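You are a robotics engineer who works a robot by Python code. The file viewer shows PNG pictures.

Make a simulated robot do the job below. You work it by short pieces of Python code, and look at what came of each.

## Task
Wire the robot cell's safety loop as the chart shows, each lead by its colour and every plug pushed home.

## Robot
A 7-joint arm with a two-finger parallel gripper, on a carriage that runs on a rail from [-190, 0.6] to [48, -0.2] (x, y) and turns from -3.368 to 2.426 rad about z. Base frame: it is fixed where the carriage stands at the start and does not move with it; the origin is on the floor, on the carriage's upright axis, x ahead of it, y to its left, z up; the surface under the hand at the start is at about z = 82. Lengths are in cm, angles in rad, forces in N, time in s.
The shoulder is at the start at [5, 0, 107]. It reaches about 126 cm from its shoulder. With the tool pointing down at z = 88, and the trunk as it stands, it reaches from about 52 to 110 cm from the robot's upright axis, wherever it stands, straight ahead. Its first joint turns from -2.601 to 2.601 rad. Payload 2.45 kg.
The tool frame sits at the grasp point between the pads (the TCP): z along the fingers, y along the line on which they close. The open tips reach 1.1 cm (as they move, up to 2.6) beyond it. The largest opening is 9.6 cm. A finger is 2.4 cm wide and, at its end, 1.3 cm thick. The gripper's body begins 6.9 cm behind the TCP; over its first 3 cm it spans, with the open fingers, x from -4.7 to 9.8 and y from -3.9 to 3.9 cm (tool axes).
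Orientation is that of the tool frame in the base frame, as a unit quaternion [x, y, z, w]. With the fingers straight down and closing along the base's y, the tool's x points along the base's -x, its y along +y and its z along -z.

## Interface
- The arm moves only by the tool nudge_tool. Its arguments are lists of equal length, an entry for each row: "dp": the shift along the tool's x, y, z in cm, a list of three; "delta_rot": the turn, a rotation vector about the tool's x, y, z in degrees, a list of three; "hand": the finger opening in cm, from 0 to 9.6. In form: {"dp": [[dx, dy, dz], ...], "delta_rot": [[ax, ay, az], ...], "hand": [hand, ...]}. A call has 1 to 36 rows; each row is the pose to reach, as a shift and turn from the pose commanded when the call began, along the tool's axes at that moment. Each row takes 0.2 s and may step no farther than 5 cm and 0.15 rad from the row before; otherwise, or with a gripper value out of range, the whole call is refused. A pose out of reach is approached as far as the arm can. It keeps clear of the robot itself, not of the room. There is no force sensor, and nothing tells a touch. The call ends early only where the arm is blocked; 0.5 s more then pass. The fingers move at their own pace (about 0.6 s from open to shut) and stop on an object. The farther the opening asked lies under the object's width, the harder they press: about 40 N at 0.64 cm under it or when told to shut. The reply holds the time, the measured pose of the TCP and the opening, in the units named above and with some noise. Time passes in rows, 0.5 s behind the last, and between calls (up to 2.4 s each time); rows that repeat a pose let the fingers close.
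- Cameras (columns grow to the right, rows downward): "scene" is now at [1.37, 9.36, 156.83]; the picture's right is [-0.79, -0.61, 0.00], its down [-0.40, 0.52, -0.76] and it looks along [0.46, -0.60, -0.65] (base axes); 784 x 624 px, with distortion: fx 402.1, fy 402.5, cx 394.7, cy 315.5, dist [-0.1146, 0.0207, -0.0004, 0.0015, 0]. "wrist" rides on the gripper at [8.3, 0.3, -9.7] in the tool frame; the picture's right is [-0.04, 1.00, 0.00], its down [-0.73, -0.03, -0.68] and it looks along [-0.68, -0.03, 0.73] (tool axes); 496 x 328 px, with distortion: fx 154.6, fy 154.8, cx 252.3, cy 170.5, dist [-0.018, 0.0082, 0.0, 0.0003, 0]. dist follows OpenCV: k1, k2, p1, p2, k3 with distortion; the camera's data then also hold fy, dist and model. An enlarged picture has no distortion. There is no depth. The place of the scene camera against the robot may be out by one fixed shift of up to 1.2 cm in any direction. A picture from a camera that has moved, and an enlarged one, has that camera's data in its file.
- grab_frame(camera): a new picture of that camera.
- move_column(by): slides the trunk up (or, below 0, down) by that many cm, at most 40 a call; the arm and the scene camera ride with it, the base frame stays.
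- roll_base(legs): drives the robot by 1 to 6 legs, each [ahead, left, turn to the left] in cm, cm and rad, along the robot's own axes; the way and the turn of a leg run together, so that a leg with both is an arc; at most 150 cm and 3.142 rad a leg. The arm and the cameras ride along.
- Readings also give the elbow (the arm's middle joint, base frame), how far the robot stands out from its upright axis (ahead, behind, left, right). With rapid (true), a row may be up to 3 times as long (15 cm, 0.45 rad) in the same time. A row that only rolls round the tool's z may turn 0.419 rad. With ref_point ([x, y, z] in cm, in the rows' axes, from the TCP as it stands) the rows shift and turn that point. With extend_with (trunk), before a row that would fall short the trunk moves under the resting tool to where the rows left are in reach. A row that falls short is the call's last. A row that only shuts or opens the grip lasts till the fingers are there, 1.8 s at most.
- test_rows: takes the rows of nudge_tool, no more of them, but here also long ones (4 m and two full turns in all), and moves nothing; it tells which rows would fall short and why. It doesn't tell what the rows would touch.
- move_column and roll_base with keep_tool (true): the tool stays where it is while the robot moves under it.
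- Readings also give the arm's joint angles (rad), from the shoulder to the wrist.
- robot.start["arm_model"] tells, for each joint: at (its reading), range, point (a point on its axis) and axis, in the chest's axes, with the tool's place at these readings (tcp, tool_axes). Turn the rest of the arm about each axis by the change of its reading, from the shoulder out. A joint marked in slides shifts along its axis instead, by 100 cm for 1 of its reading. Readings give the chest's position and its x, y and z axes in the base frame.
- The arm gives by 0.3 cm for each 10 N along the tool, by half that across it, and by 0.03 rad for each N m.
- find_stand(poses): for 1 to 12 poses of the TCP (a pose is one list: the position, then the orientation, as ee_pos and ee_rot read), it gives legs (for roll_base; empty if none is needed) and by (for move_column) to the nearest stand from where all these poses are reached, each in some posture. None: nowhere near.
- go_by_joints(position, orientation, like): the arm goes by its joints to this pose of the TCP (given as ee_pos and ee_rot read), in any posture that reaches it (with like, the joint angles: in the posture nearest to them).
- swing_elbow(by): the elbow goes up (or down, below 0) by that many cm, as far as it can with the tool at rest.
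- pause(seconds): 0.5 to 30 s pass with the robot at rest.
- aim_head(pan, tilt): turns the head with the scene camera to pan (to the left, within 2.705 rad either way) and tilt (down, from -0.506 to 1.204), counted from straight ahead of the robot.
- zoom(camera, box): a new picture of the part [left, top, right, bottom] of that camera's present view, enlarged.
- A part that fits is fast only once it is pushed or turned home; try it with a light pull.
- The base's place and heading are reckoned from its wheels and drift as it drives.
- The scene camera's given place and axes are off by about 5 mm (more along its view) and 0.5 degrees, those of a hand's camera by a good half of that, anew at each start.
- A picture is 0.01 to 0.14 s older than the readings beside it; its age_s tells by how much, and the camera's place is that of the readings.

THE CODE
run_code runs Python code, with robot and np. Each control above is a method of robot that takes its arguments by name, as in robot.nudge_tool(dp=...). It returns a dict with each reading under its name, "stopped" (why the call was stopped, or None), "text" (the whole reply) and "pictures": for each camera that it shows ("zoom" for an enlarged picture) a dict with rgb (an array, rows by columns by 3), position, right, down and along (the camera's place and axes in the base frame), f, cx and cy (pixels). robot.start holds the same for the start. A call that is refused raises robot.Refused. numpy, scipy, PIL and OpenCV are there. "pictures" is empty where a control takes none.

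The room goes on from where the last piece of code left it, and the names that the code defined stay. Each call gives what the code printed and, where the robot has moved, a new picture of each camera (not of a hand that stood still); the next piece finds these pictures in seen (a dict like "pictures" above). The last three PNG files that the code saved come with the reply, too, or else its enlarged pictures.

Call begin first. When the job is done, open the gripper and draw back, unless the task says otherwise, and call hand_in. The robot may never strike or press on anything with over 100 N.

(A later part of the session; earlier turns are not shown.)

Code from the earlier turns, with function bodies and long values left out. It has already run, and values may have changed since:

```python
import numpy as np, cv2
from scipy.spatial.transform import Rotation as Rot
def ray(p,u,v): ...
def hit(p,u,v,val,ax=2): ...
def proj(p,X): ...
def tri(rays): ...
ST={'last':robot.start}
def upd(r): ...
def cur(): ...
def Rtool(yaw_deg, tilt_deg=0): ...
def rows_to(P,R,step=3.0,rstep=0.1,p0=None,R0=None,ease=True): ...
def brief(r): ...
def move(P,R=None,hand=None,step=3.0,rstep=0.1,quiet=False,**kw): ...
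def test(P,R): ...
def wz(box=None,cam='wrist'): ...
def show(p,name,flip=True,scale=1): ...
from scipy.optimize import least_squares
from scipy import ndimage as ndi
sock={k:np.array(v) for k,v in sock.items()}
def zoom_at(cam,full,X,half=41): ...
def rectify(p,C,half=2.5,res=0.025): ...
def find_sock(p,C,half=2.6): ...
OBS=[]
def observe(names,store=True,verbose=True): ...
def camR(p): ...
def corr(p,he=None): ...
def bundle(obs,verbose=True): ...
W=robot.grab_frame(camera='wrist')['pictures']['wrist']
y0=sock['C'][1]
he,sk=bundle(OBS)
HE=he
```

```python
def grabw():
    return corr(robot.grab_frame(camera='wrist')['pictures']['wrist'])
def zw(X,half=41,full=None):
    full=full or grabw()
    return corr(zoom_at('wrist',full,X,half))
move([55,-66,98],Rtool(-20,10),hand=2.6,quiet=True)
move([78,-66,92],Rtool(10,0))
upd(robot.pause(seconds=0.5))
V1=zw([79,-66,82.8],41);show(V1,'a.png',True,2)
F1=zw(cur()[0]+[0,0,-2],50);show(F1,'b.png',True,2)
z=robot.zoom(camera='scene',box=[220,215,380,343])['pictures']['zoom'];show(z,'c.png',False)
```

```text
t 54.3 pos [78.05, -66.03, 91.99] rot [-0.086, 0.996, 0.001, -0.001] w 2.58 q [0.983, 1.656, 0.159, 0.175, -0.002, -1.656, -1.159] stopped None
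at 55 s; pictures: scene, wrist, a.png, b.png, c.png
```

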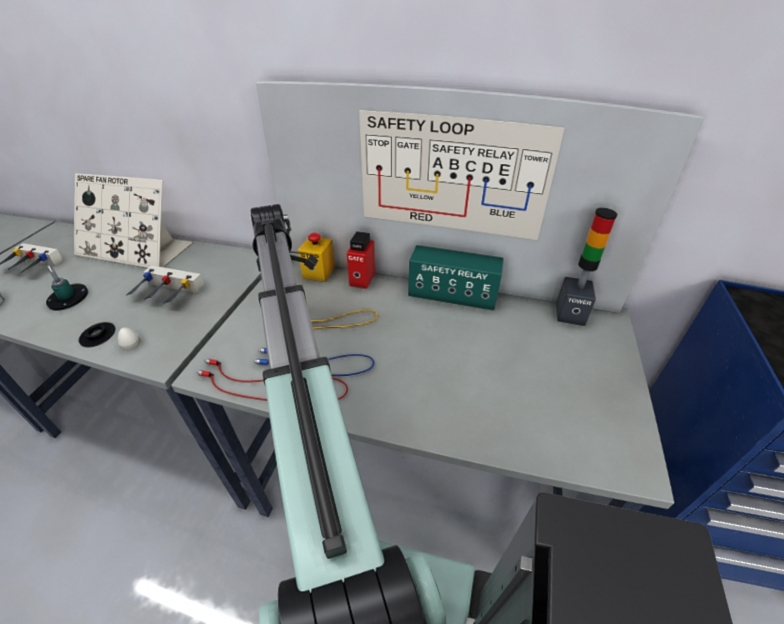

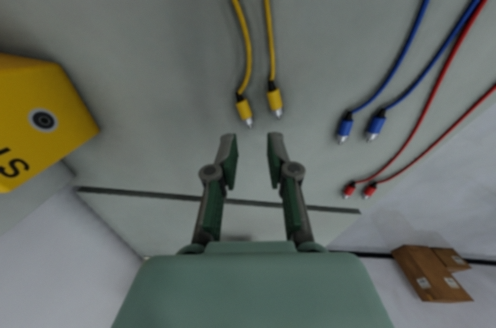

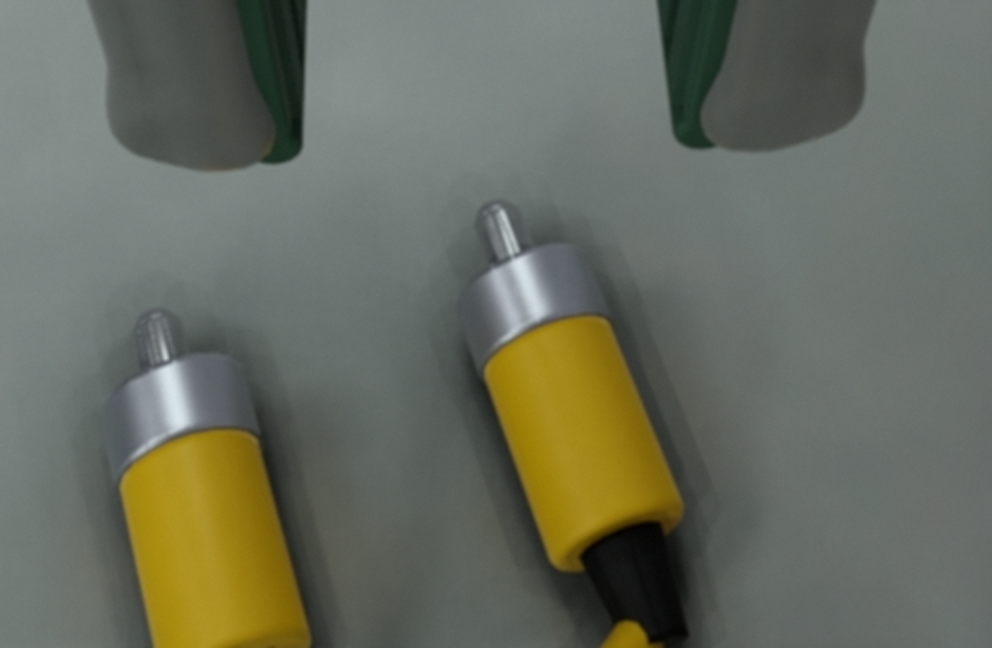

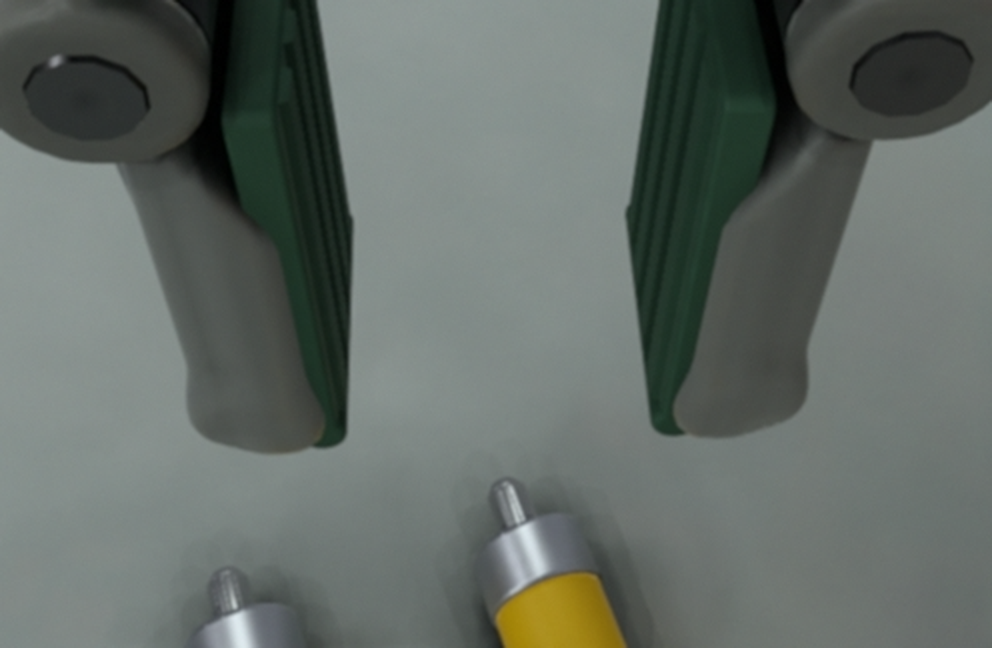

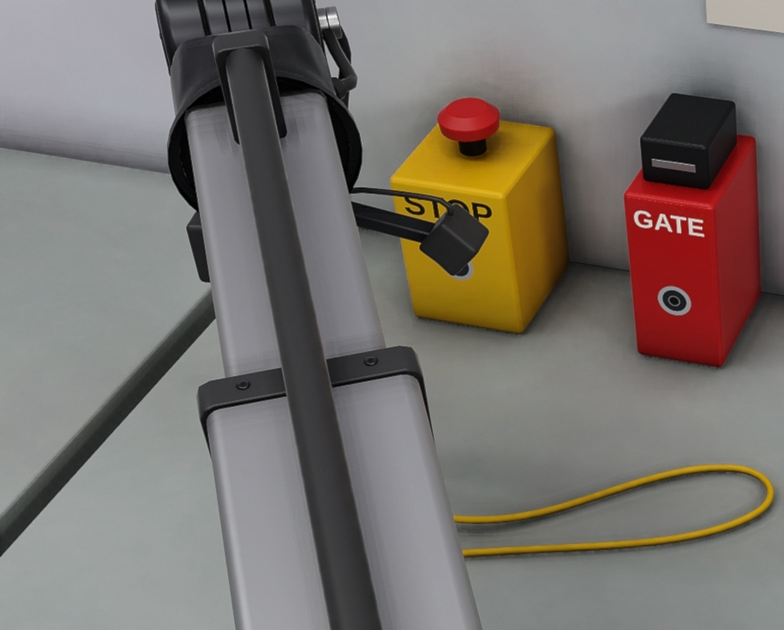

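```python
PV=[]
def plugview(X,half=41):
    upd(robot.pause(seconds=0.5));return zw(X,half)
PV.append(plugview([77.6,-66,82.8],45))
for P,yaw,tilt in [([84,-66,90],10,0),([78,-71,90],-80,0),([74,-66,89],10,20)]:
    move(P,Rtool(yaw,tilt),quiet=True);PV.append(plugview([77.6,-66,82.8],50))
def topview(p,C,half=5,res=0.02):
    n=int(2*half/res)+1;g=np.linspace(-half,half,n)
    gx,gy=np.meshgrid(g,-g)
    X=np.stack([C[0]+gx,C[1]+gy,np.full_like(gx,C[2])],-1).reshape(-1,3)
    q=(X-p['position'])@camR(p)
    if p.get('dist') is not None: uv=proj(p,X)
    else: uv=np.array([p['cx'],p['cy']])+p['f']*q[:,:2]/q[:,2:]
    uv=uv.reshape(n,n,2).astype(np.float32)
    im=cv2.remap(p['rgb'],uv[...,0],uv[...,1],cv2.INTER_LINEAR).copy()
    st=1 if half<=6 else (2 if half<=12 else 5)
    for k in range(int(np.ceil((C[0]-half)/st))*st,int(C[0]+half)+1,st):
        i=int((k-C[0]+half)/res);cv2.line(im,(i,0),(i,8),(255,255,255),1);cv2.putText(im,str(k),(i-8,20),0,0.35,(255,255,255),1)
    for k in range(int(np.ceil((C[1]-half)/st))*st,int(np.floor(C[1]+half))+1,st):
        j=int((C[1]+half-k)/res);cv2.line(im,(0,j),(8,j),(255,255,255),1);cv2.putText(im,str(k),(10,j+4),0,0.35,(255,255,255),1)
    return im
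ims=[topview(p,[77.6,-66,82.8]) for p in PV]
show(np.vstack([np.hstack(ims[:2]),np.hstack(ims[2:])]),'a.png',False)
ims=[p['rgb'][:324] for p in PV];print([i.shape for i in ims])
h=min(i.shape[0] for i in ims);w=min(i.shape[1] for i in ims);ims=[i[:h,:w] for i in ims]
show(np.vstack([np.hstack(ims[:2]),np.hstack(ims[2:])]),'b.png',False)
```

```text
[(324, 496, 3), (324, 496, 3), (324, 496, 3), (324, 496, 3)]
at 65 s; pictures: scene, wrist, a.png, b.png
```

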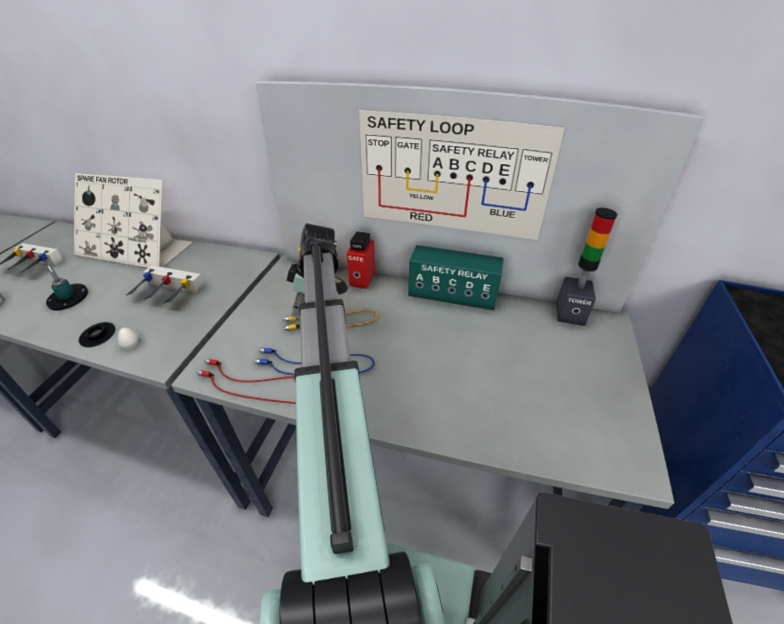

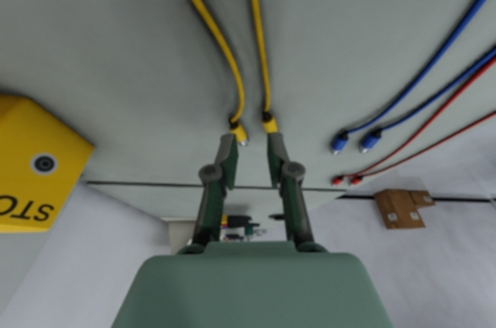

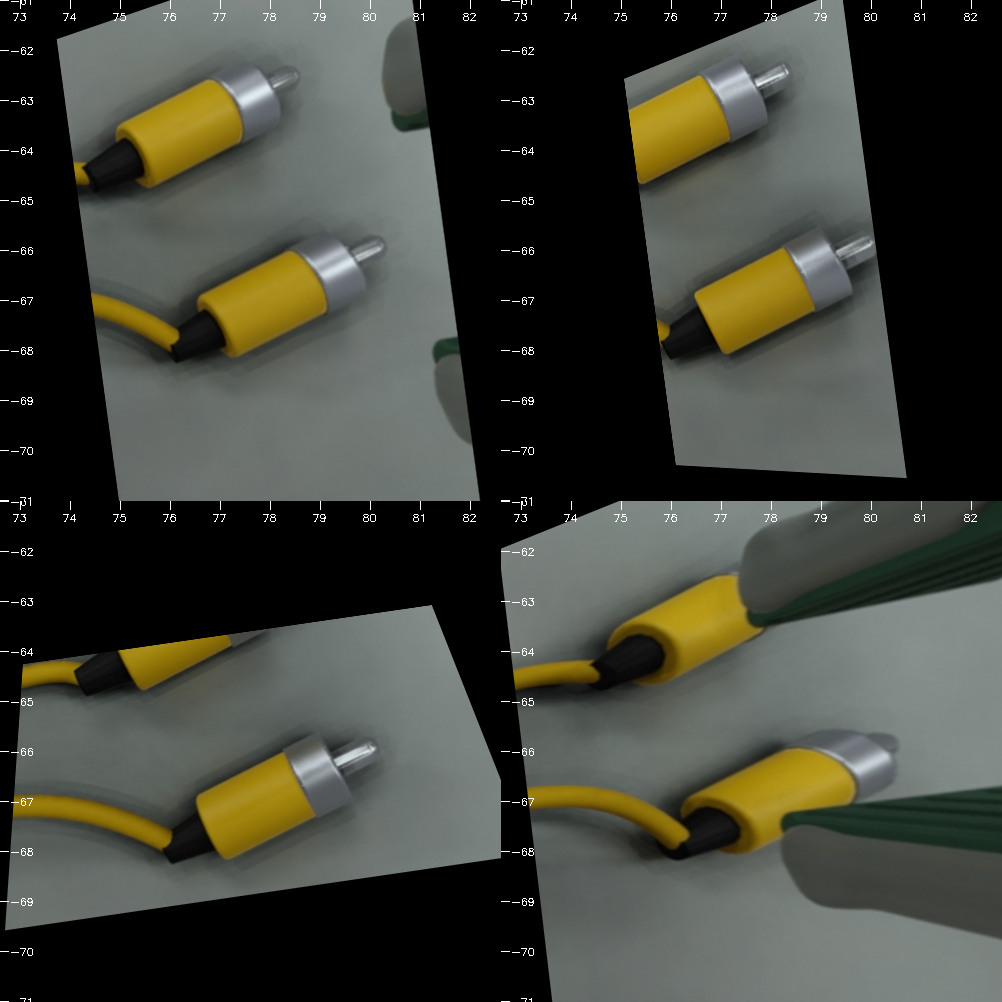

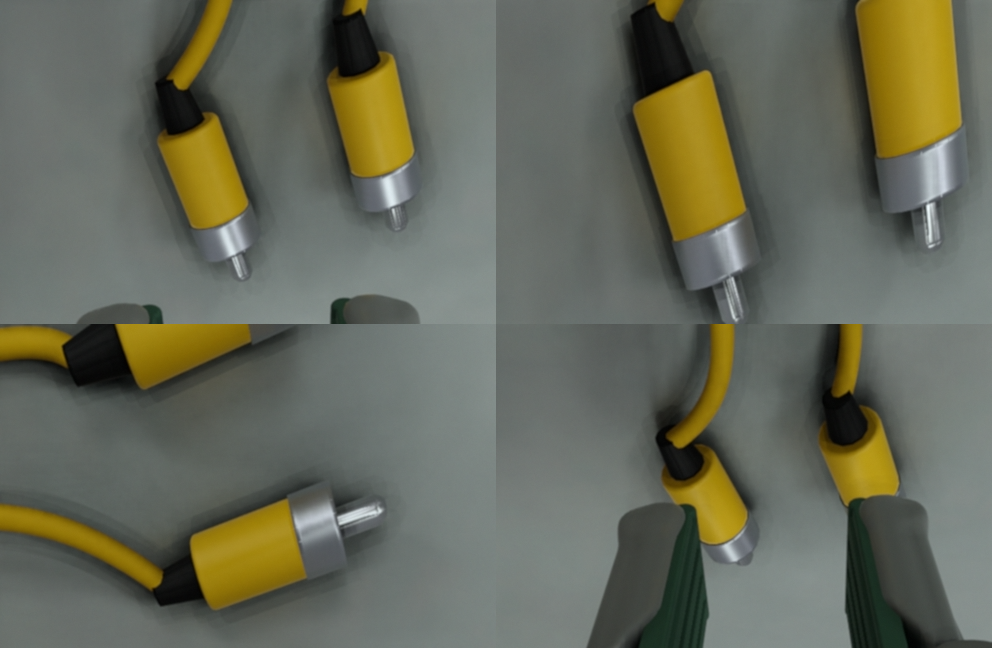

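```python
def pj(p,X):
    q=(np.atleast_2d(X)-p['position'])@camR(p)
    return np.array([p['cx'],p['cy']])+p['f']*q[:,:2]/q[:,2:]
def axis_of(yaw,pitch): return np.array([np.cos(yaw)*np.cos(pitch),np.sin(yaw)*np.cos(pitch),np.sin(pitch)])
DIM=dict(rb=0.70,lb=2.0,rc=0.75,lc=0.8,rp=0.22,lp=0.8)
# plug origin: joint of coloured body and collar, axis toward the pin
def plug_pts(o,a,c,D=None):
    D=D or DIM
    d=c-o;sa=d@a;d=d-sa*a;Dn=np.linalg.norm(d);e1=d/Dn;e2=np.cross(a,e1)
    P=[];T=[];K=[]
    def pt(s,r,ph): return o+s*a+r*(np.cos(ph)*e1+np.sin(ph)*e2)
    for r,s0,s1,n,k in ((D['rb'],-D['lb']+0.2,-0.25,10,'bs'),(D['rc'],0.15,D['lc']-0.12,4,'cs')):
        ph=np.arccos(r/Dn)
        for sg in(-1,1):
            for s in np.linspace(s0,s1,n): P.append(pt(s,r,sg*ph));T.append(a);K.append(k)
    def arc(s,r,phs,k):
        for ph in phs: P.append(pt(s,r,ph));T.append(-np.sin(ph)*e1+np.cos(ph)*e2);K.append(k)
    arc(0,D['rb'] if sa<0 else D['rc'],np.radians(np.linspace(-65,65,11)),'j')
    if sa<D['lc']: arc(D['lc'],D['rc'],np.radians([-65,-55,-45,-35,35,45,55,65]),'cf')
    if sa>-D['lb']-1: arc(-D['lb'],D['rb'],np.radians([-70,-60,-50,-40,40,50,60,70]),'br')
    else: arc(-D['lb'],D['rb']-0.02,np.radians([-125,-117,-108,-100,100,108,117,125]),'br')
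    return np.array(P),np.array(T),np.array(K)
def colourness(rgb,col):
    f=rgb.astype(np.float32);R,G,B=f[...,0],f[...,1],f[...,2]
    if col=='y': v=(R+G)/2-B-np.maximum(G-R,0)*3
    elif col=='r': v=R-(G+B)/2
    else: v=B-(R+G)/2
    return v
def edge_search(p,col,uv,nrm,K,rng):
    if 'cc'+col not in p:
        p['cc'+col]=cv2.GaussianBlur(colourness(p['rgb'],col),(0,0),0.7);p['gg']=cv2.GaussianBlur(p['rgb'].astype(np.float32).mean(2),(0,0),0.9)
    t=np.arange(-rng,rng+0.01,0.25);out=[];w=[];H,Wd=p['rgb'].shape[:2]
    for q,n,k in zip(uv,nrm,K):
        xy=q+t[:,None]*n
        if xy.min()<1 or xy[:,0].max()>Wd-2 or xy[:,1].max()>H-2: out.append(0);w.append(0);continue
        im=p['cc'+col] if k in('bs','j','br') else p['gg']
        v=ndi.map_coordinates(im,[xy[:,1],xy[:,0]],order=1);g=np.gradient(ndi.gaussian_filter1d(v,2))*4
        g=-g if k in('bs','j','br') else np.abs(g)
        i=g.argmax();thr=4 if k in('bs','j','br') else 2.5
        out.append(t[i]);w.append((1.0 if k in('bs','j','br') else 0.6)*(g[i]>thr and 1<i<len(t)-2))
    return np.array(out),np.array(w)
def fit_plug(views,col,x0,prior=None,fitdim=False,rngs=(14,8,4,3),skip=()):
    # x = origin(3), yaw, pitch ; prior: sd of each about x0
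    x0=np.array(x0,float);prior=np.array(prior if prior is not None else [1,1,1,0.5,0.5]);keys=['rb','lb','rc','lc'] if fitdim else []
    x=np.concatenate([x0,[DIM[k] for k in keys]])
    def Dx(x): D=dict(DIM);D.update(zip(keys,x[5:]));return D
    for rng in rngs:
        M=[]
        for p in views:
            a=axis_of(*x[3:5]);P,T,K=plug_pts(x[:3],a,p['position'],Dx(x));uv=pj(p,P);tg=pj(p,P+0.01*T)-uv
            n=np.stack([tg[:,1],-tg[:,0]],1);n/=np.linalg.norm(n,axis=1)[:,None]
            cen=pj(p,x[:3]-a*1.0)[0];n*=np.sign(((uv-cen)*n).sum(1))[:,None]
            off,w=edge_search(p,col,uv,n,K,rng);w=w*~np.isin(K,skip)
            M.append((p,uv+off[:,None]*n,n,w,len(K)))
        def res(x):
            out=[(x[:5]-x0)/prior]
            for p,q,n,w,L in M:
                P,_,_=plug_pts(x[:3],axis_of(*x[3:5]),p['position'],Dx(x))
                if len(P)!=L: out.append(np.zeros(L));continue
                e=((pj(p,P)-q)*n).sum(1)*w/0.8; c=max(1.0,rng/4)
                out.append(np.sign(e)*c*np.sqrt(np.log1p((e/c)**2)))
            return np.concatenate(out)
        s=least_squares(res,x,x_scale=0.05);x=s.x
    sd=np.sqrt(np.diag(np.linalg.pinv(s.jac.T@s.jac)));nw=sum((m[3]>0).sum() for m in M)
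    print('fit',col,x[:3],'yaw,pitch',np.degrees(x[3:5]),'sd',sd[:3],np.degrees(sd[3:5]),'n',nw,'rms %.2f'%np.sqrt((s.fun[5:]**2).sum()/max(nw,1)),np.round(x[5:],3) if fitdim else '')
    return x
def draw_plug(p,x,scale=2):
    im=cv2.resize(p['rgb'],None,fx=scale,fy=scale,interpolation=cv2.INTER_CUBIC);a=axis_of(*x[3:5])
    P,_,K=plug_pts(x[:3],a,p['position']);P=np.vstack([P,x[:3]+a*(DIM['lc']+DIM['lp'])])
    for q in pj(p,P): cv2.circle(im,tuple(int(v) for v in np.round(((q+0.5)*scale-0.5)*8)),10,(255,0,255),-1,cv2.LINE_AA,3)
    return im
x2=fit_plug(PV[:3],'y',[78.6,-66.6,82.8,np.radians(27),0],fitdim=True)
x1=fit_plug(PV[:2],'y',[76.95,-63.15,82.8,np.radians(25),0],fitdim=True)
ims=[draw_plug(p,x2,1.5) for p in PV];show(np.vstack([np.hstack(ims[:2]),np.hstack(ims[2:])]),'a.png',False)
# fingertips from F1 (flipped x2 picture)
def unflip(p,u,v,sc=2): H,Wd=p['rgb'].shape[:2];return Wd-1-((u+0.5)/sc-0.5),H-1-((v+0.5)/sc-0.5)
pT=np.array([78.05,-66.03,91.99]);RT=Rot.from_quat([-0.086,0.996,0.001,-0.001])
for nm,L,Rr in [('tip near corner',(345,438),(653,426)),('tip far corner',(353,218),(627,212))]:
    o,d1=ray(F1,*unflip(F1,*L));o,d2=ray(F1,*unflip(F1,*Rr));o=RT.inv().apply(o-pT);d1=RT.inv().apply(d1);d2=RT.inv().apply(d2)
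    d1/=-d1[0];d2/=-d2[0];k=2.58/abs(d1[1]-d2[1]);print(nm,o+k*d1,o+k*d2,o)
```

```text
fit y [ 78.48 -66.58  83.23] yaw,pitch [27.13  2.29] sd [0.01 0.01 0.02] [0.21 0.89] n 151 rms 0.91 [0.68 1.95 0.73 0.78]
fit y [ 76.77 -63.37  83.45] yaw,pitch [ 27.33 -10.09] sd [0.01 0.01 0.03] [0.29 1.3 ] n 91 rms 0.79 [0.67 1.97 0.69 0.8 ]
tip near corner [1.22 1.29 1.85] [ 1.22 -1.29  1.82] [ 7.68  0.33 -9.48]
tip far corner [-1.07  1.27  1.83] [-1.07 -1.31  1.86] [ 7.68  0.33 -9.48]
at 65 s; pictures: a.png
```

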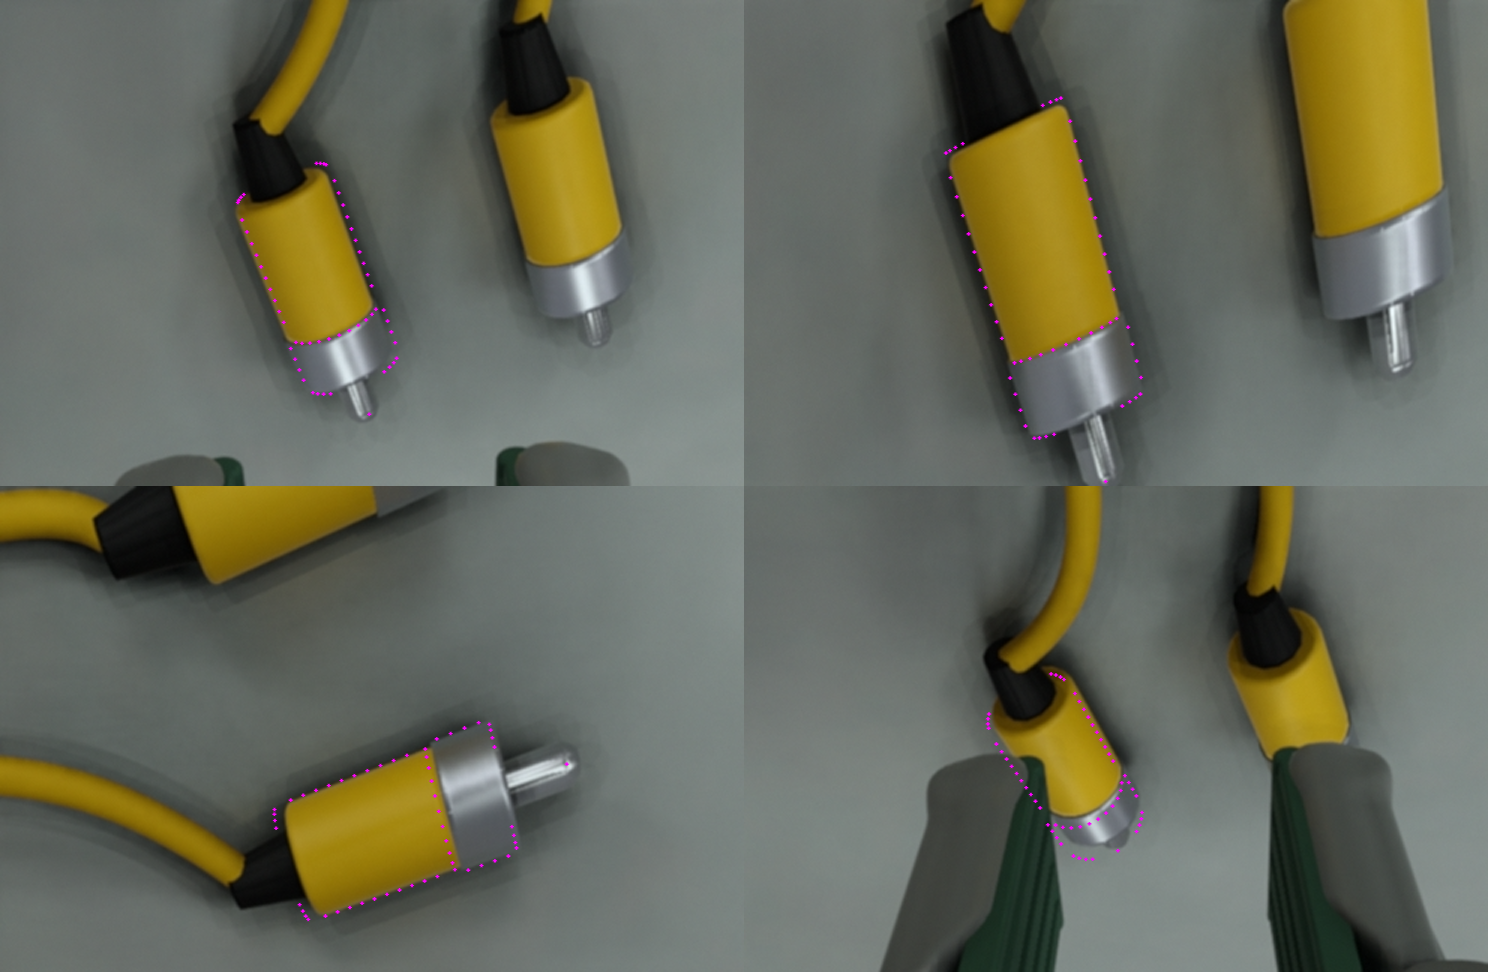

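```python
def fit_plug2(views,col,x0,prior=None,fitdim=False,rngs=(14,8,4,3),skip=(),sdv=(0.0015,0.04),common=None):
    x0=np.array(x0,float);prior=np.array(prior if prior is not None else [1,1,1,0.5,0.5]);keys=['rb','lb','rc','lc'] if fitdim else []
    nk=len(keys);nv=len(views)
    x=np.concatenate([x0,[DIM[k] for k in keys],np.zeros(6*nv+6)])
    common=common or (1e-5,1e-4)
    def Dx(x): D=dict(DIM);D.update(zip(keys,x[5:5+nk]));return D
    def Vx(x): E=x[5+nk:].reshape(-1,6);return [corr(p,E[i]+E[-1]) for i,p in enumerate(views)],E
    for p in views: edge_search(p,col,[],[],[],1)
    for rng in rngs:
        M=[]
        for p in Vx(x)[0]:
            a=axis_of(*x[3:5]);P,T,K=plug_pts(x[:3],a,p['position'],Dx(x));uv=pj(p,P);tg=pj(p,P+0.01*T)-uv
            n=np.stack([tg[:,1],-tg[:,0]],1);n/=np.linalg.norm(n,axis=1)[:,None]
            cen=pj(p,x[:3]-a*1.0)[0];n*=np.sign(((uv-cen)*n).sum(1))[:,None]
            off,w=edge_search(p,col,uv,n,K,rng);w=w*~np.isin(K,skip)
            M.append((uv+off[:,None]*n,n,w,len(K)))
        def res(x):
            V,E=Vx(x);out=[(x[:5]-x0)/prior,(E[:-1,:3]/sdv[0]).ravel(),(E[:-1,3:]/sdv[1]).ravel(),E[-1,:3]/common[0],E[-1,3:]/common[1]]
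            for p,(q,n,w,L) in zip(V,M):
                P,_,_=plug_pts(x[:3],axis_of(*x[3:5]),p['position'],Dx(x))
                if len(P)!=L: out.append(np.zeros(L));continue
                e=((pj(p,P)-q)*n).sum(1)*w/0.8; c=max(1.0,rng/4)
                out.append(np.sign(e)*c*np.sqrt(np.log1p((e/c)**2)))
            return np.concatenate(out)
        s=least_squares(res,x,x_scale='jac',max_nfev=30);x=s.x
    sd=np.sqrt(np.diag(np.linalg.pinv(s.jac.T@s.jac)));nw=sum((m[2]>0).sum() for m in M)
    print('fit',col,x[:3],'yaw,pitch',np.degrees(x[3:5]),'sd',sd[:3],np.degrees(sd[3:5]),'n',nw,'rms %.2f'%np.sqrt((s.fun[11+6*nv:]**2).sum()/max(nw,1)),list(np.round(x[5:5+nk],3)))
    V,E=Vx(x)
    return x[:5],V,E
x2,V,E=fit_plug2(PV,'y',[78.6,-66.6,82.85,np.radians(27),0],fitdim=True,common=(0.002,0.08))
print(np.degrees(E[:,:3]),E[:,3:])
ims=[draw_plug(p,x2,1.5) for p in V];show(np.vstack([np.hstack(ims[:2]),np.hstack(ims[2:])]),'a.png',False)
# noise of readings
A=[]
for i in range(8):
    r=robot.grab_frame(camera='wrist');p=r['pictures']['wrist'];A.append(np.r_[p['position'],p['along']*57.3,p['right']*57.3])
print(np.std(A,0),r['text'])
A=[]
for i in range(8):
    r=upd(robot.pause(seconds=0.5));p=robot.grab_frame(camera='wrist')['pictures']['wrist'];A.append(np.r_[p['position'],p['along']*57.3,p['right']*57.3,r['ee_pos']])
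print(np.array(A))
```

```text
fit y [ 78.56 -66.61  83.05] yaw,pitch [27.13  2.02] sd [0.04 0.04 0.1 ] [0.21 0.56] n 203 rms 0.37 [np.float64(0.687), np.float64(1.955), np.float64(0.736), np.float64(0.787)]
[[ 0.04  0.04  0.02]
 [-0.02 -0.02 -0.02]
 [ 0.01 -0.01  0.  ]
 [-0.05 -0.02 -0.01]
 [-0.05 -0.   -0.01]] [[ 0.03 -0.02 -0.01]
 [-0.02 -0.01  0.05]
 [ 0.   -0.   -0.01]
 [-0.01  0.04 -0.02]
 [-0.01  0.01  0.02]]
[0. 0. 0. 0. 0. 0. 0. 0. 0.] taken
[[ 63.15 -67.52  95.28  50.47   7.09 -26.19  -7.43  56.81   1.06  74.03 -65.99  89.01]
 [ 63.15 -67.52  95.28  50.47   7.09 -26.19  -7.43  56.81   1.06  74.03 -65.99  89.01]
 [ 63.15 -67.52  95.28  50.47   7.09 -26.19  -7.43  56.81   1.06  74.03 -65.99  89.01]
 [ 63.15 -67.52  95.28  50.47   7.09 -26.19  -7.43  56.81   1.06  74.03 -65.99  89.01]
 [ 63.15 -67.52  95.28  50.47   7.09 -26.19  -7.43  56.81   1.06  74.03 -65.98  89.01]
 [ 63.15 -67.52  95.28  50.47   7.09 -26.19  -7.43  56.81   1.06  74.03 -65.98  89.01]
 [ 63.15 -67.52  95.28  50.47   7.09 -26.19  -7.43  56.81   1.06  74.03 -65.99  89.01]
 [ 63.15 -67.52  95.28  50.47   7.09 -26.19  -7.43  56.81   1.06  74.03 -65.98  89.01]]
at 69 s; pictures: scene, wrist, a.png
```

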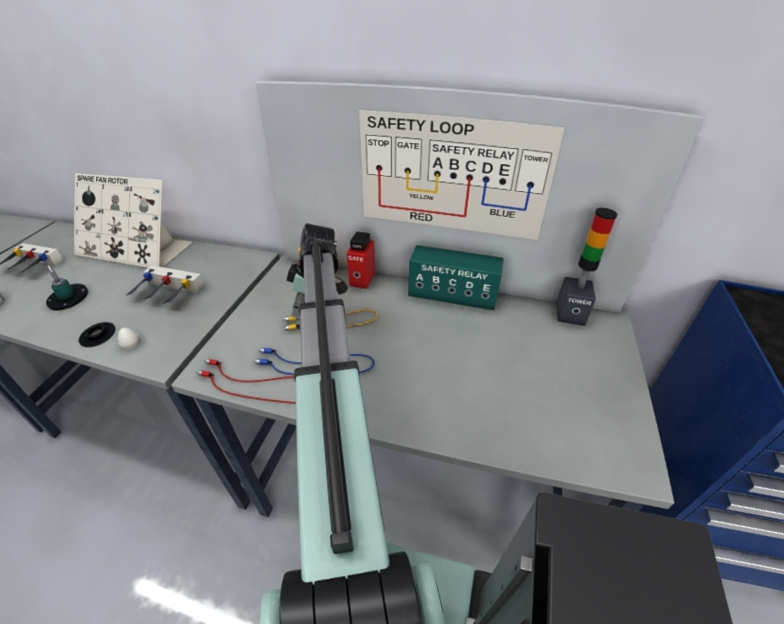

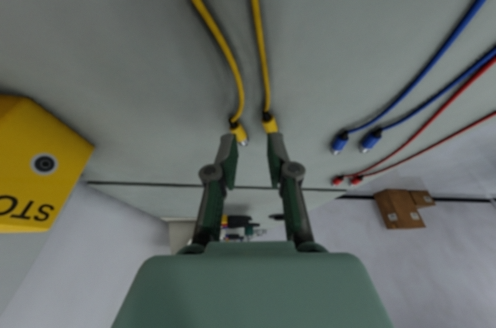

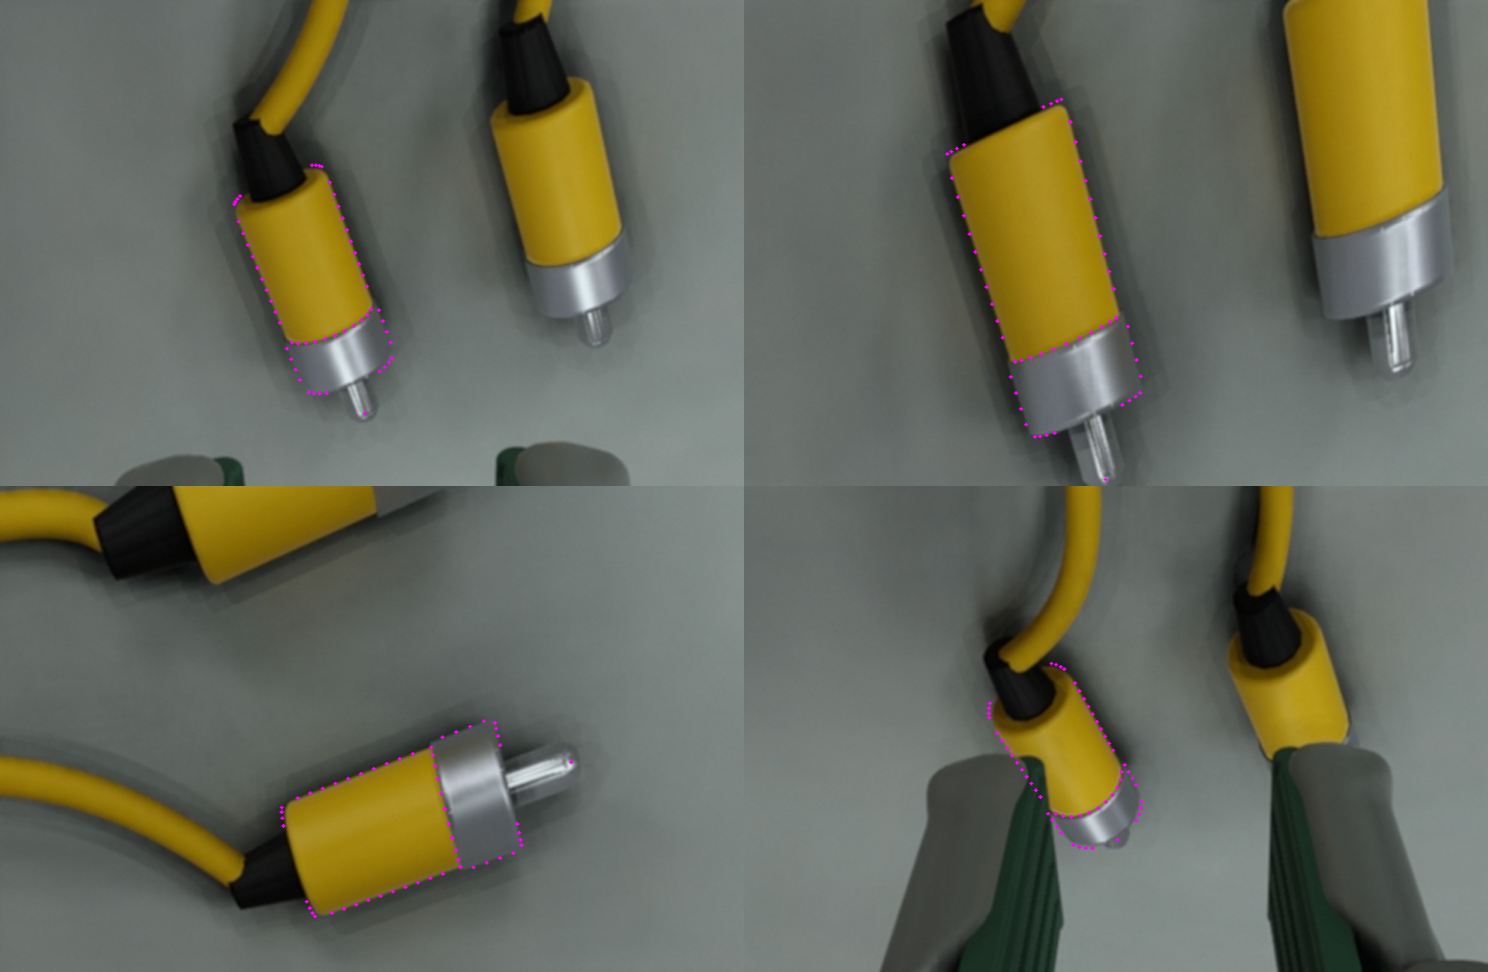

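```python
DIM.update(rb=0.687,lb=1.955,rc=0.736,lc=0.787,lp=0.85)
Y2=x2.copy()
move([60,-62,104],Rtool(0,20),hand=1.4,quiet=True)
S=robot.grab_frame(camera='scene')['pictures']['scene'];print(S['position'])
P=np.array([58,-62,112.]);d=P-S['position'];d/=np.linalg.norm(d)
zt=np.array([1,0,0.]);zt=zt-(zt@d)*d;zt/=np.linalg.norm(zt)
for sg in(1,-1):
    yt=sg*d;xt=np.cross(yt,zt);Rs=Rot.from_matrix(np.stack([xt,yt,zt],1));print(sg,xt,zt)
    dp,dr=rows_to(P,Rs,10,0.3);print(robot.test_rows(dp=dp,delta_rot=dr,hand=[1.4]*len(dp))['text'])
ims=[]
for o in OBS:
    if o['n'] in('C','STOP','GATE','TOWER') and len(ims)<40:
        im,g=rectify(corr(o['z']),sock[o['n']],half=6,res=0.05);col=im[:,115:126].mean((1,2))
        if col[-1]>0:
            j=200+np.argmin(col[200:235]);print(o['n'],'dark line at z',sock[o['n']][2]-g[j],'cam z',o['z']['position'][2])
```

```text
[ 27.62   7.59 156.93]
1 [ 0.   -0.54  0.84] [0.94 0.29 0.19]
would fall short: row 7, 8, 9, 10 (row 7: joint 7 at its end (1 is at the shoulder); short by 0.8 cm and 0.332 rad; another posture of the arm reaches the last pose; with extend_with the robot looks for a place from which the rows are in reach)
-1 [-0.    0.54 -0.84] [0.94 0.29 0.19]
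every row is in reach
GATE dark line at z 82.3992458297092 cam z 102.37
C dark line at z 82.34930811711654 cam z 102.37
C dark line at z 82.34930811711654 cam z 100.32
C dark line at z 82.44930811711654 cam z 100.17
GATE dark line at z 82.5992458297092 cam z 109.66
C dark line at z 82.54930811711654 cam z 109.66
C dark line at z 82.39930811711653 cam z 104.2
TOWER dark line at z 82.3308398177071 cam z 104.2
C dark line at z 82.59930811711654 cam z 109.04
TOWER dark line at z 82.5308398177071 cam z 109.04
STOP dark line at z 82.21916734179912 cam z 103.31
GATE dark line at z 82.2992458297092 cam z 103.31
STOP dark line at z 82.41916734179912 cam z 108.91
GATE dark line at z 82.5992458297092 cam z 101.4
GATE dark line at z 82.3492458297092 cam z 102.35
C dark line at z 82.49930811711654 cam z 102.35
C dark line at z 82.19930811711654 cam z 101.85
at 71 s; pictures: scene, wrist
```

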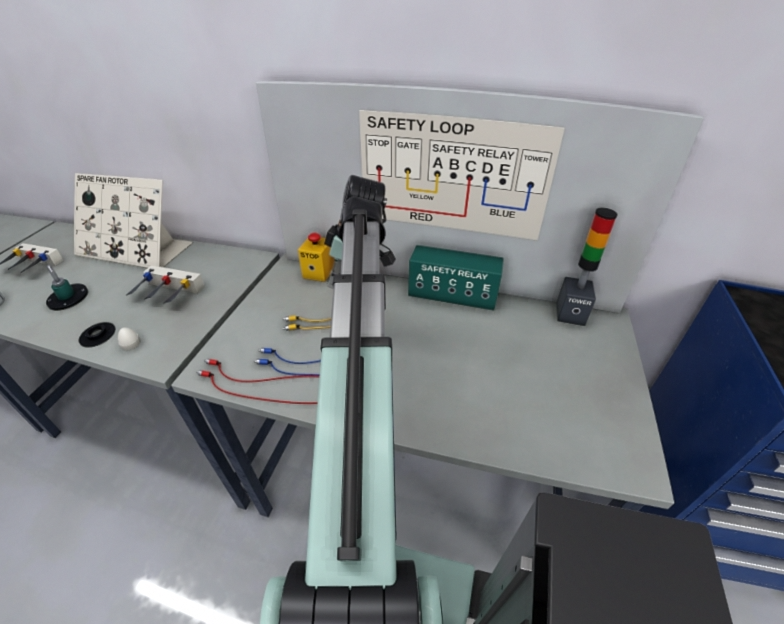

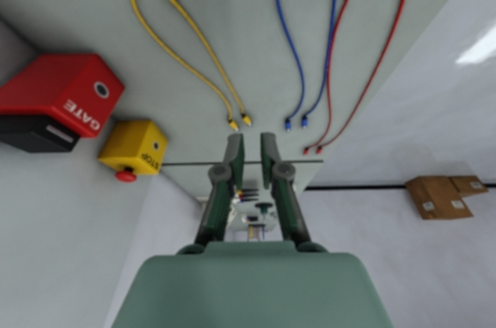

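```python
move(P,Rs);upd(robot.pause(seconds=0.5))
S=robot.grab_frame(camera='scene')['pictures']['scene']
p,R=cur()
z=zoom_at('scene',S,p+R.apply([1,0,-8]),100)
g1=np.arange(-24,5,0.04);g2=np.arange(-9,14,0.04);gz,gx=np.meshgrid(g1,g2)
X=p+R.apply(np.stack([gx,0*gx,gz],-1).reshape(-1,3));uv=pj(z,X).reshape(*gx.shape,2).astype(np.float32)
im=cv2.remap(z['rgb'],uv[...,0],uv[...,1],cv2.INTER_LINEAR).copy()
for k in range(-24,5,2):
    i=int((k+24)/0.04);im[::6,i]=255;cv2.putText(im,str(k),(i+2,12),0,0.4,(255,255,0),1)
for k in range(-8,14,2):
    j=int((k+9)/0.04);im[j,::6]=255;cv2.putText(im,str(k),(2,j-2),0,0.4,(255,255,0),1)
show(im,'a.png',False,1.4)
z=robot.zoom(camera='scene',box=[285,215,415,319])['pictures']['zoom']
```

```text
t 74.5 pos [58.21, -62.24, 111.98] rot [0.08, 0.632, 0.315, 0.703] w 1.42 q [1.518, 1.583, 0.106, 0.117, 1.77, -1.81, -0.962] stopped None
at 75 s; pictures: scene, wrist, a.png
```

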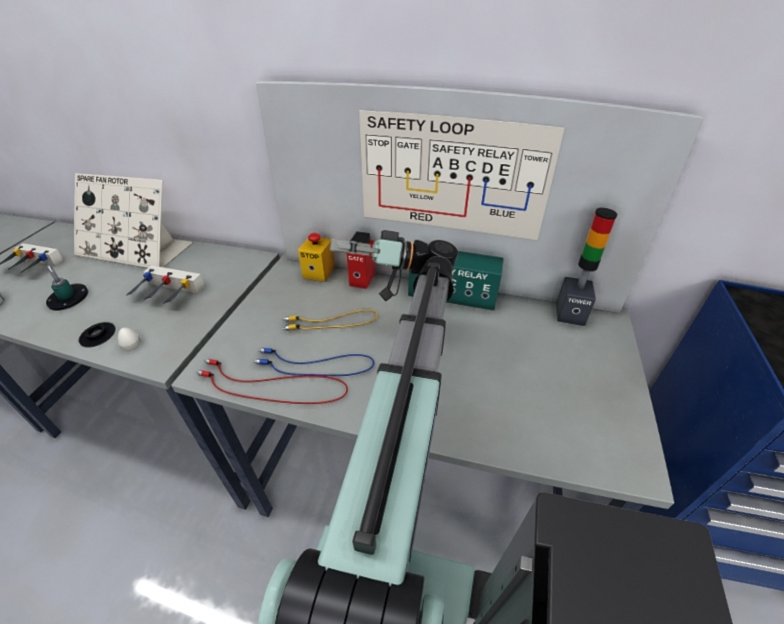

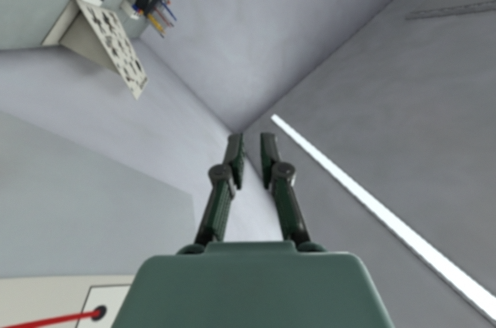

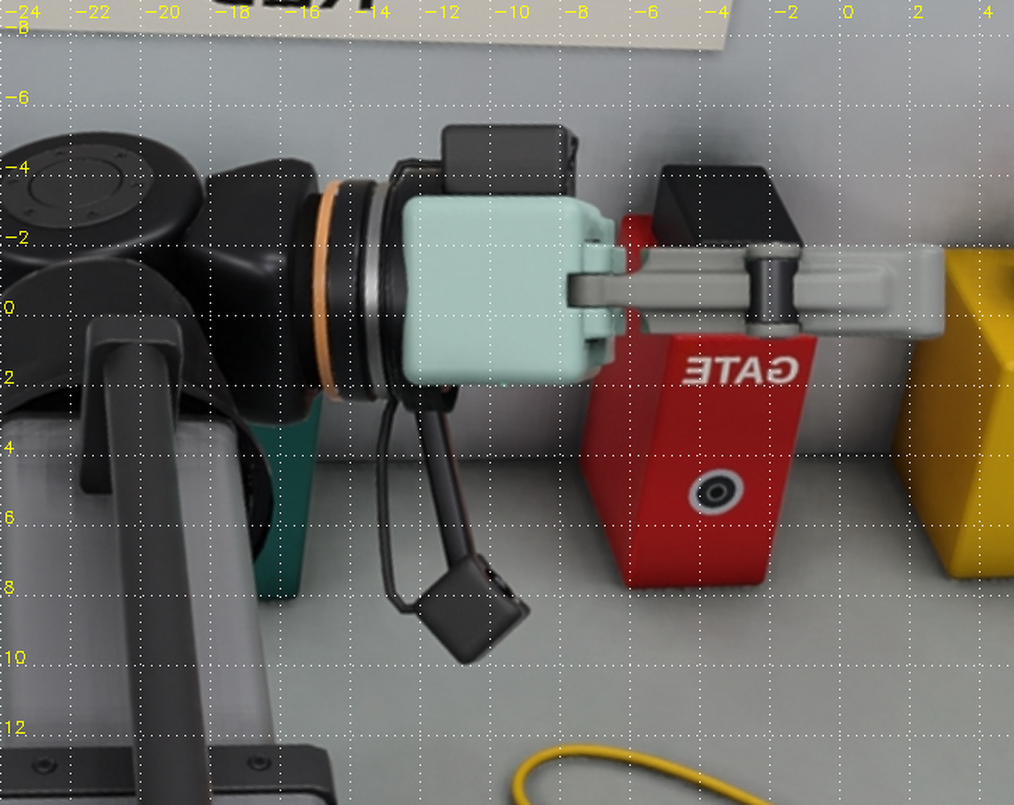

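```python
def profile(z,p,R,g1=(-10,5),g2=(-6,6),res=0.025):
    a=np.arange(*g1,res);b=np.arange(*g2,res);gz,gx=np.meshgrid(a,b)
    X=p+R.apply(np.stack([gx,0*gx,gz],-1).reshape(-1,3));uv=pj(z,X).reshape(*gx.shape,2).astype(np.float32)
    im=cv2.remap(z['rgb'],uv[...,0],uv[...,1],cv2.INTER_LINEAR).copy()
    for k in range(g1[0],g1[1]):
        i=int((k-g1[0])/res);im[::6,i]=255;cv2.putText(im,str(k),(i+2,12),0,0.4,(255,255,0),1)
    for k in range(g2[0],g2[1]):
        j=int((k-g2[0])/res);im[j,::6]=255;cv2.putText(im,str(k),(2,j-2),0,0.4,(255,255,0),1)
    return im
p,R=cur();za=zoom_at('scene',S,p,65);ia=profile(za,p,R)
R2=Rs*Rot.from_rotvec([0,np.radians(-75),0]);print(R2.apply([0,0,1]))
test(P,R2)
move(P,R2);upd(robot.pause(seconds=0.5));p,R=cur();S=robot.grab_frame(camera='scene')['pictures']['scene'];zb=zoom_at('scene',S,p,65);ib=profile(zb,p,R)
show(np.hstack([ia,ib]),'a.png',False)
Ft=zw(p+R.apply([0,0,1.5]),41);show(Ft,'b.png',False,2);pF,RF=p,R
```

```text
[ 0.24 -0.45  0.86]
would fall short: row 5 (row 5: joint 5 at its end (1 is at the shoulder); short by 0.1 cm and 0.157 rad; another posture of the arm reaches the last pose; with extend_with the robot looks for a place from which the rows are in reach)
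t 78.0 pos [57.83, -62.1, 112.13] rot [0.24, 0.149, 0.223, 0.933] w 1.42 q [1.295, 1.339, 0.051, 0.063, 2.859, -1.302, -1.37] stopped None
at 78 s; pictures: scene, wrist, a.png, b.png
```

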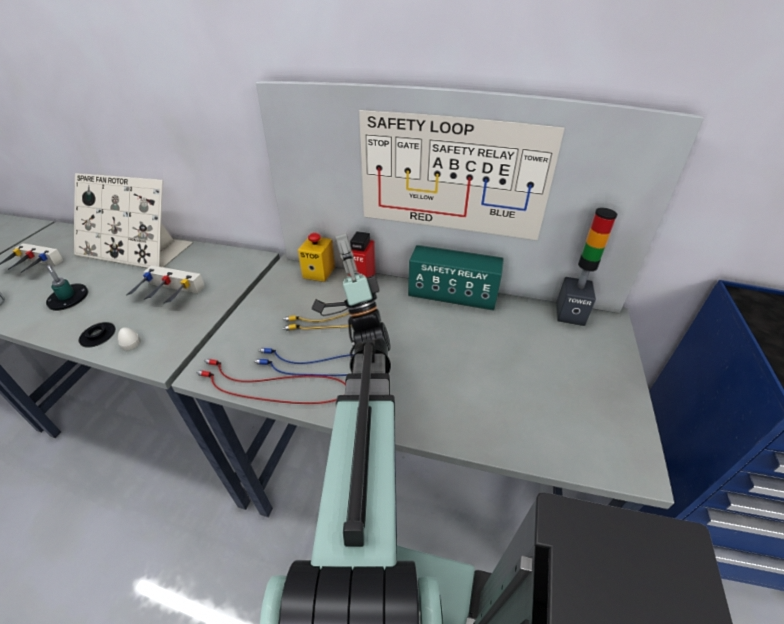

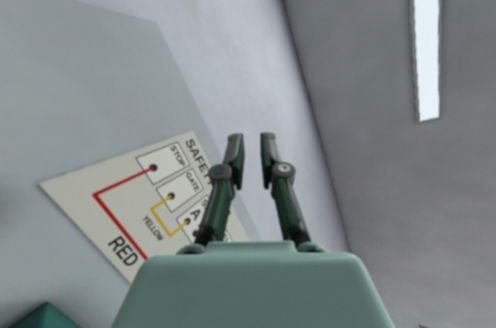

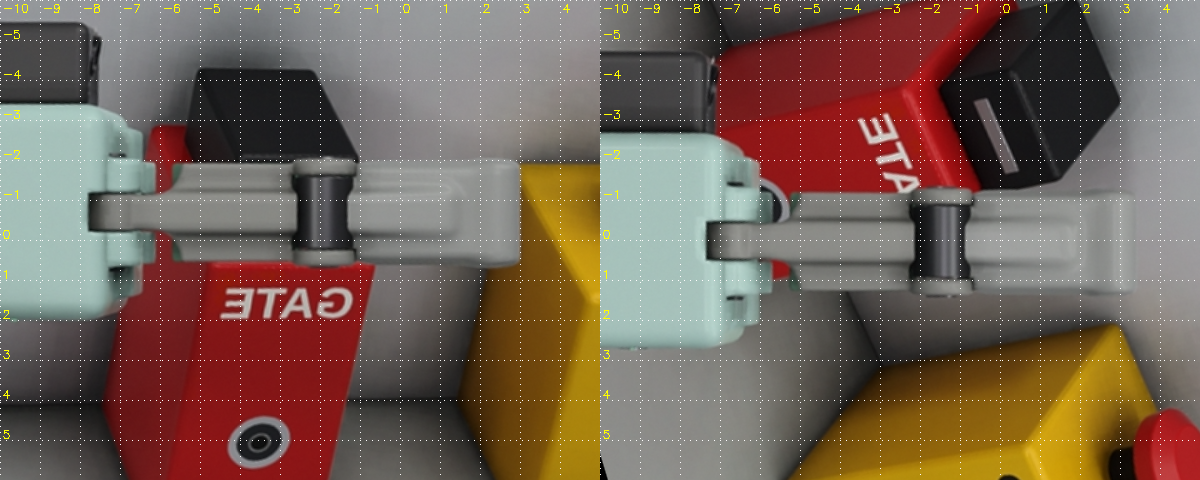

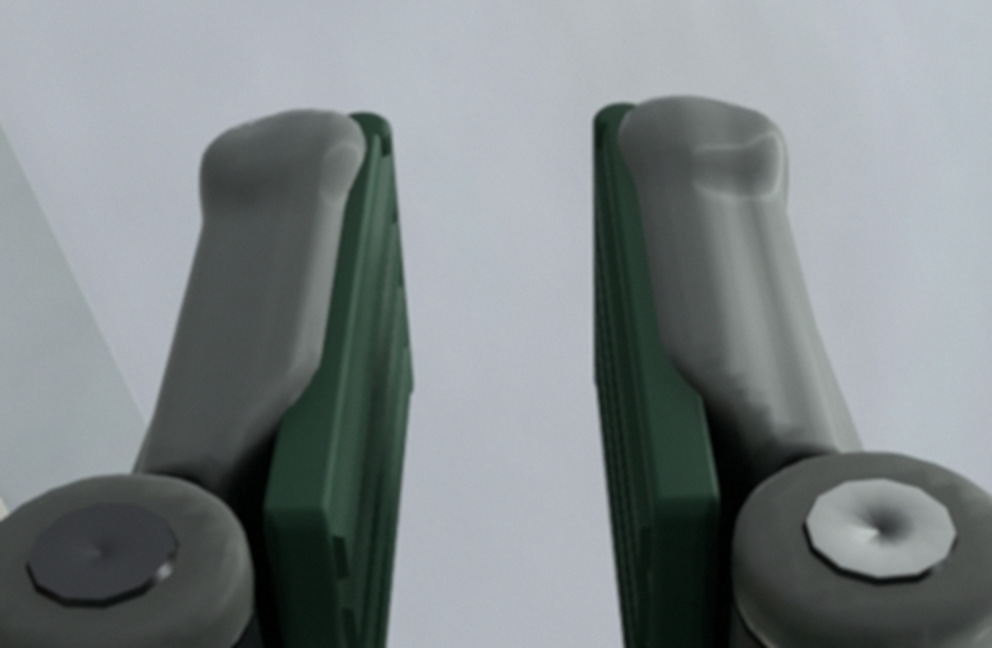

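```python
for uv in[(310,110),(685,96)]:
    o,d=ray(Ft,(uv[0]+.5)/2-.5,(uv[1]+.5)/2-.5);o=RF.inv().apply(o-pF);d=RF.inv().apply(d)
    n=np.array([d[2],-d[0]]);n/=np.linalg.norm(n)
    for rr in(0.15,0.3):
        zc=(n@o[[0,2]]-rr-n[0]*(1.2-rr))/n[1];print('tip z',zc+rr,o)
move(P,Rs,quiet=True);move([60,-62,104],Rtool(0,20))
TIP=2.35;TABLE=82.28;TILT=20
def settle(P,R,tol=0.03,rtol=0.003,n=4,verbose=True):
    for i in range(n):
        p,Rm=cur();e=np.linalg.norm(P-p);er=(Rm.inv()*R).magnitude()
        if e<tol and er<rtol: break
        dp,dr=rows_to(P,R,1.5,0.06);dp+=[dp[-1]]*2;dr+=[dr[-1]]*2
        r=upd(robot.nudge_tool(dp=dp,delta_rot=dr,hand=[ST['hand']]*len(dp)))
        if r['stopped']: print('STOPPED',r['stopped']);break
    p,Rm=cur()
    if verbose: print('settle',i,'err',p-P,np.degrees((Rm*R.inv()).as_rotvec()))
def grasp_pose(x,tilt=None,s=-1.35,margin=0.08,lat=0.0):
    tilt=TILT if tilt is None else tilt
    R=Rtool(np.degrees(x[3]),tilt);f=axis_of(x[3],0);t=np.radians(tilt)
    T=x[:3]+s*f+lat*np.array([-f[1],f[0],0]);T[2]=TABLE+1.2*np.sin(t)-0.25*(np.sin(t)+np.cos(t)-1)+margin
    return T-R.apply([0,0,TIP]),R
Pg,Rg=grasp_pose(Y2);print(Pg)
move(Pg+[0,0,5],Rg,hand=2.2);settle(Pg+[0,0,3],Rg)
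v=zw(Y2[:3]-axis_of(*Y2[3:5]),41)
x=fit_plug([v],'y',Y2,prior=[.3,.3,.3,.1,.05],rngs=(8,4,3))
x=fit_plug([v],'y',Y2,prior=[.3,.3,.01,.1,.005],rngs=(8,4,3))
show(draw_plug(v,x),'a.png')
```

```text
tip z 2.7654802268943413 [ 7.88  0.27 -9.41]
tip z 2.8767166463222513 [ 7.88  0.27 -9.41]
tip z 2.7831223768454594 [ 7.88  0.27 -9.41]
tip z 2.8944081885970734 [ 7.88  0.27 -9.41]
t 84.7 pos [60.1, -62.13, 104.08] rot [-0.001, 0.985, -0.003, 0.173] w 1.42 q [1.281, 1.834, 0.099, 0.11, 0.335, -1.717, -1.218] stopped None
[ 76.64 -67.59  84.91]
t 86.8 pos [76.55, -67.67, 89.81] rot [-0.229, 0.958, 0.041, 0.168] w 2.2 q [1.103, 1.611, 0.162, 0.171, 0.349, -1.613, -1.562] stopped None
settle 3 err [ 0.18 -0.01  0.04] [ 0.05  0.   -0.12]
fit y [ 78.58 -66.66  82.98] yaw,pitch [26.96  0.6 ] sd [0.04 0.02 0.03] [0.21 0.79] n 54 rms 0.37 
fit y [ 78.54 -66.69  83.04] yaw,pitch [26.91  1.82] sd [0.01 0.01 0.01] [0.22 0.27] n 55 rms 0.53
at 90 s; pictures: scene, wrist, a.png
```

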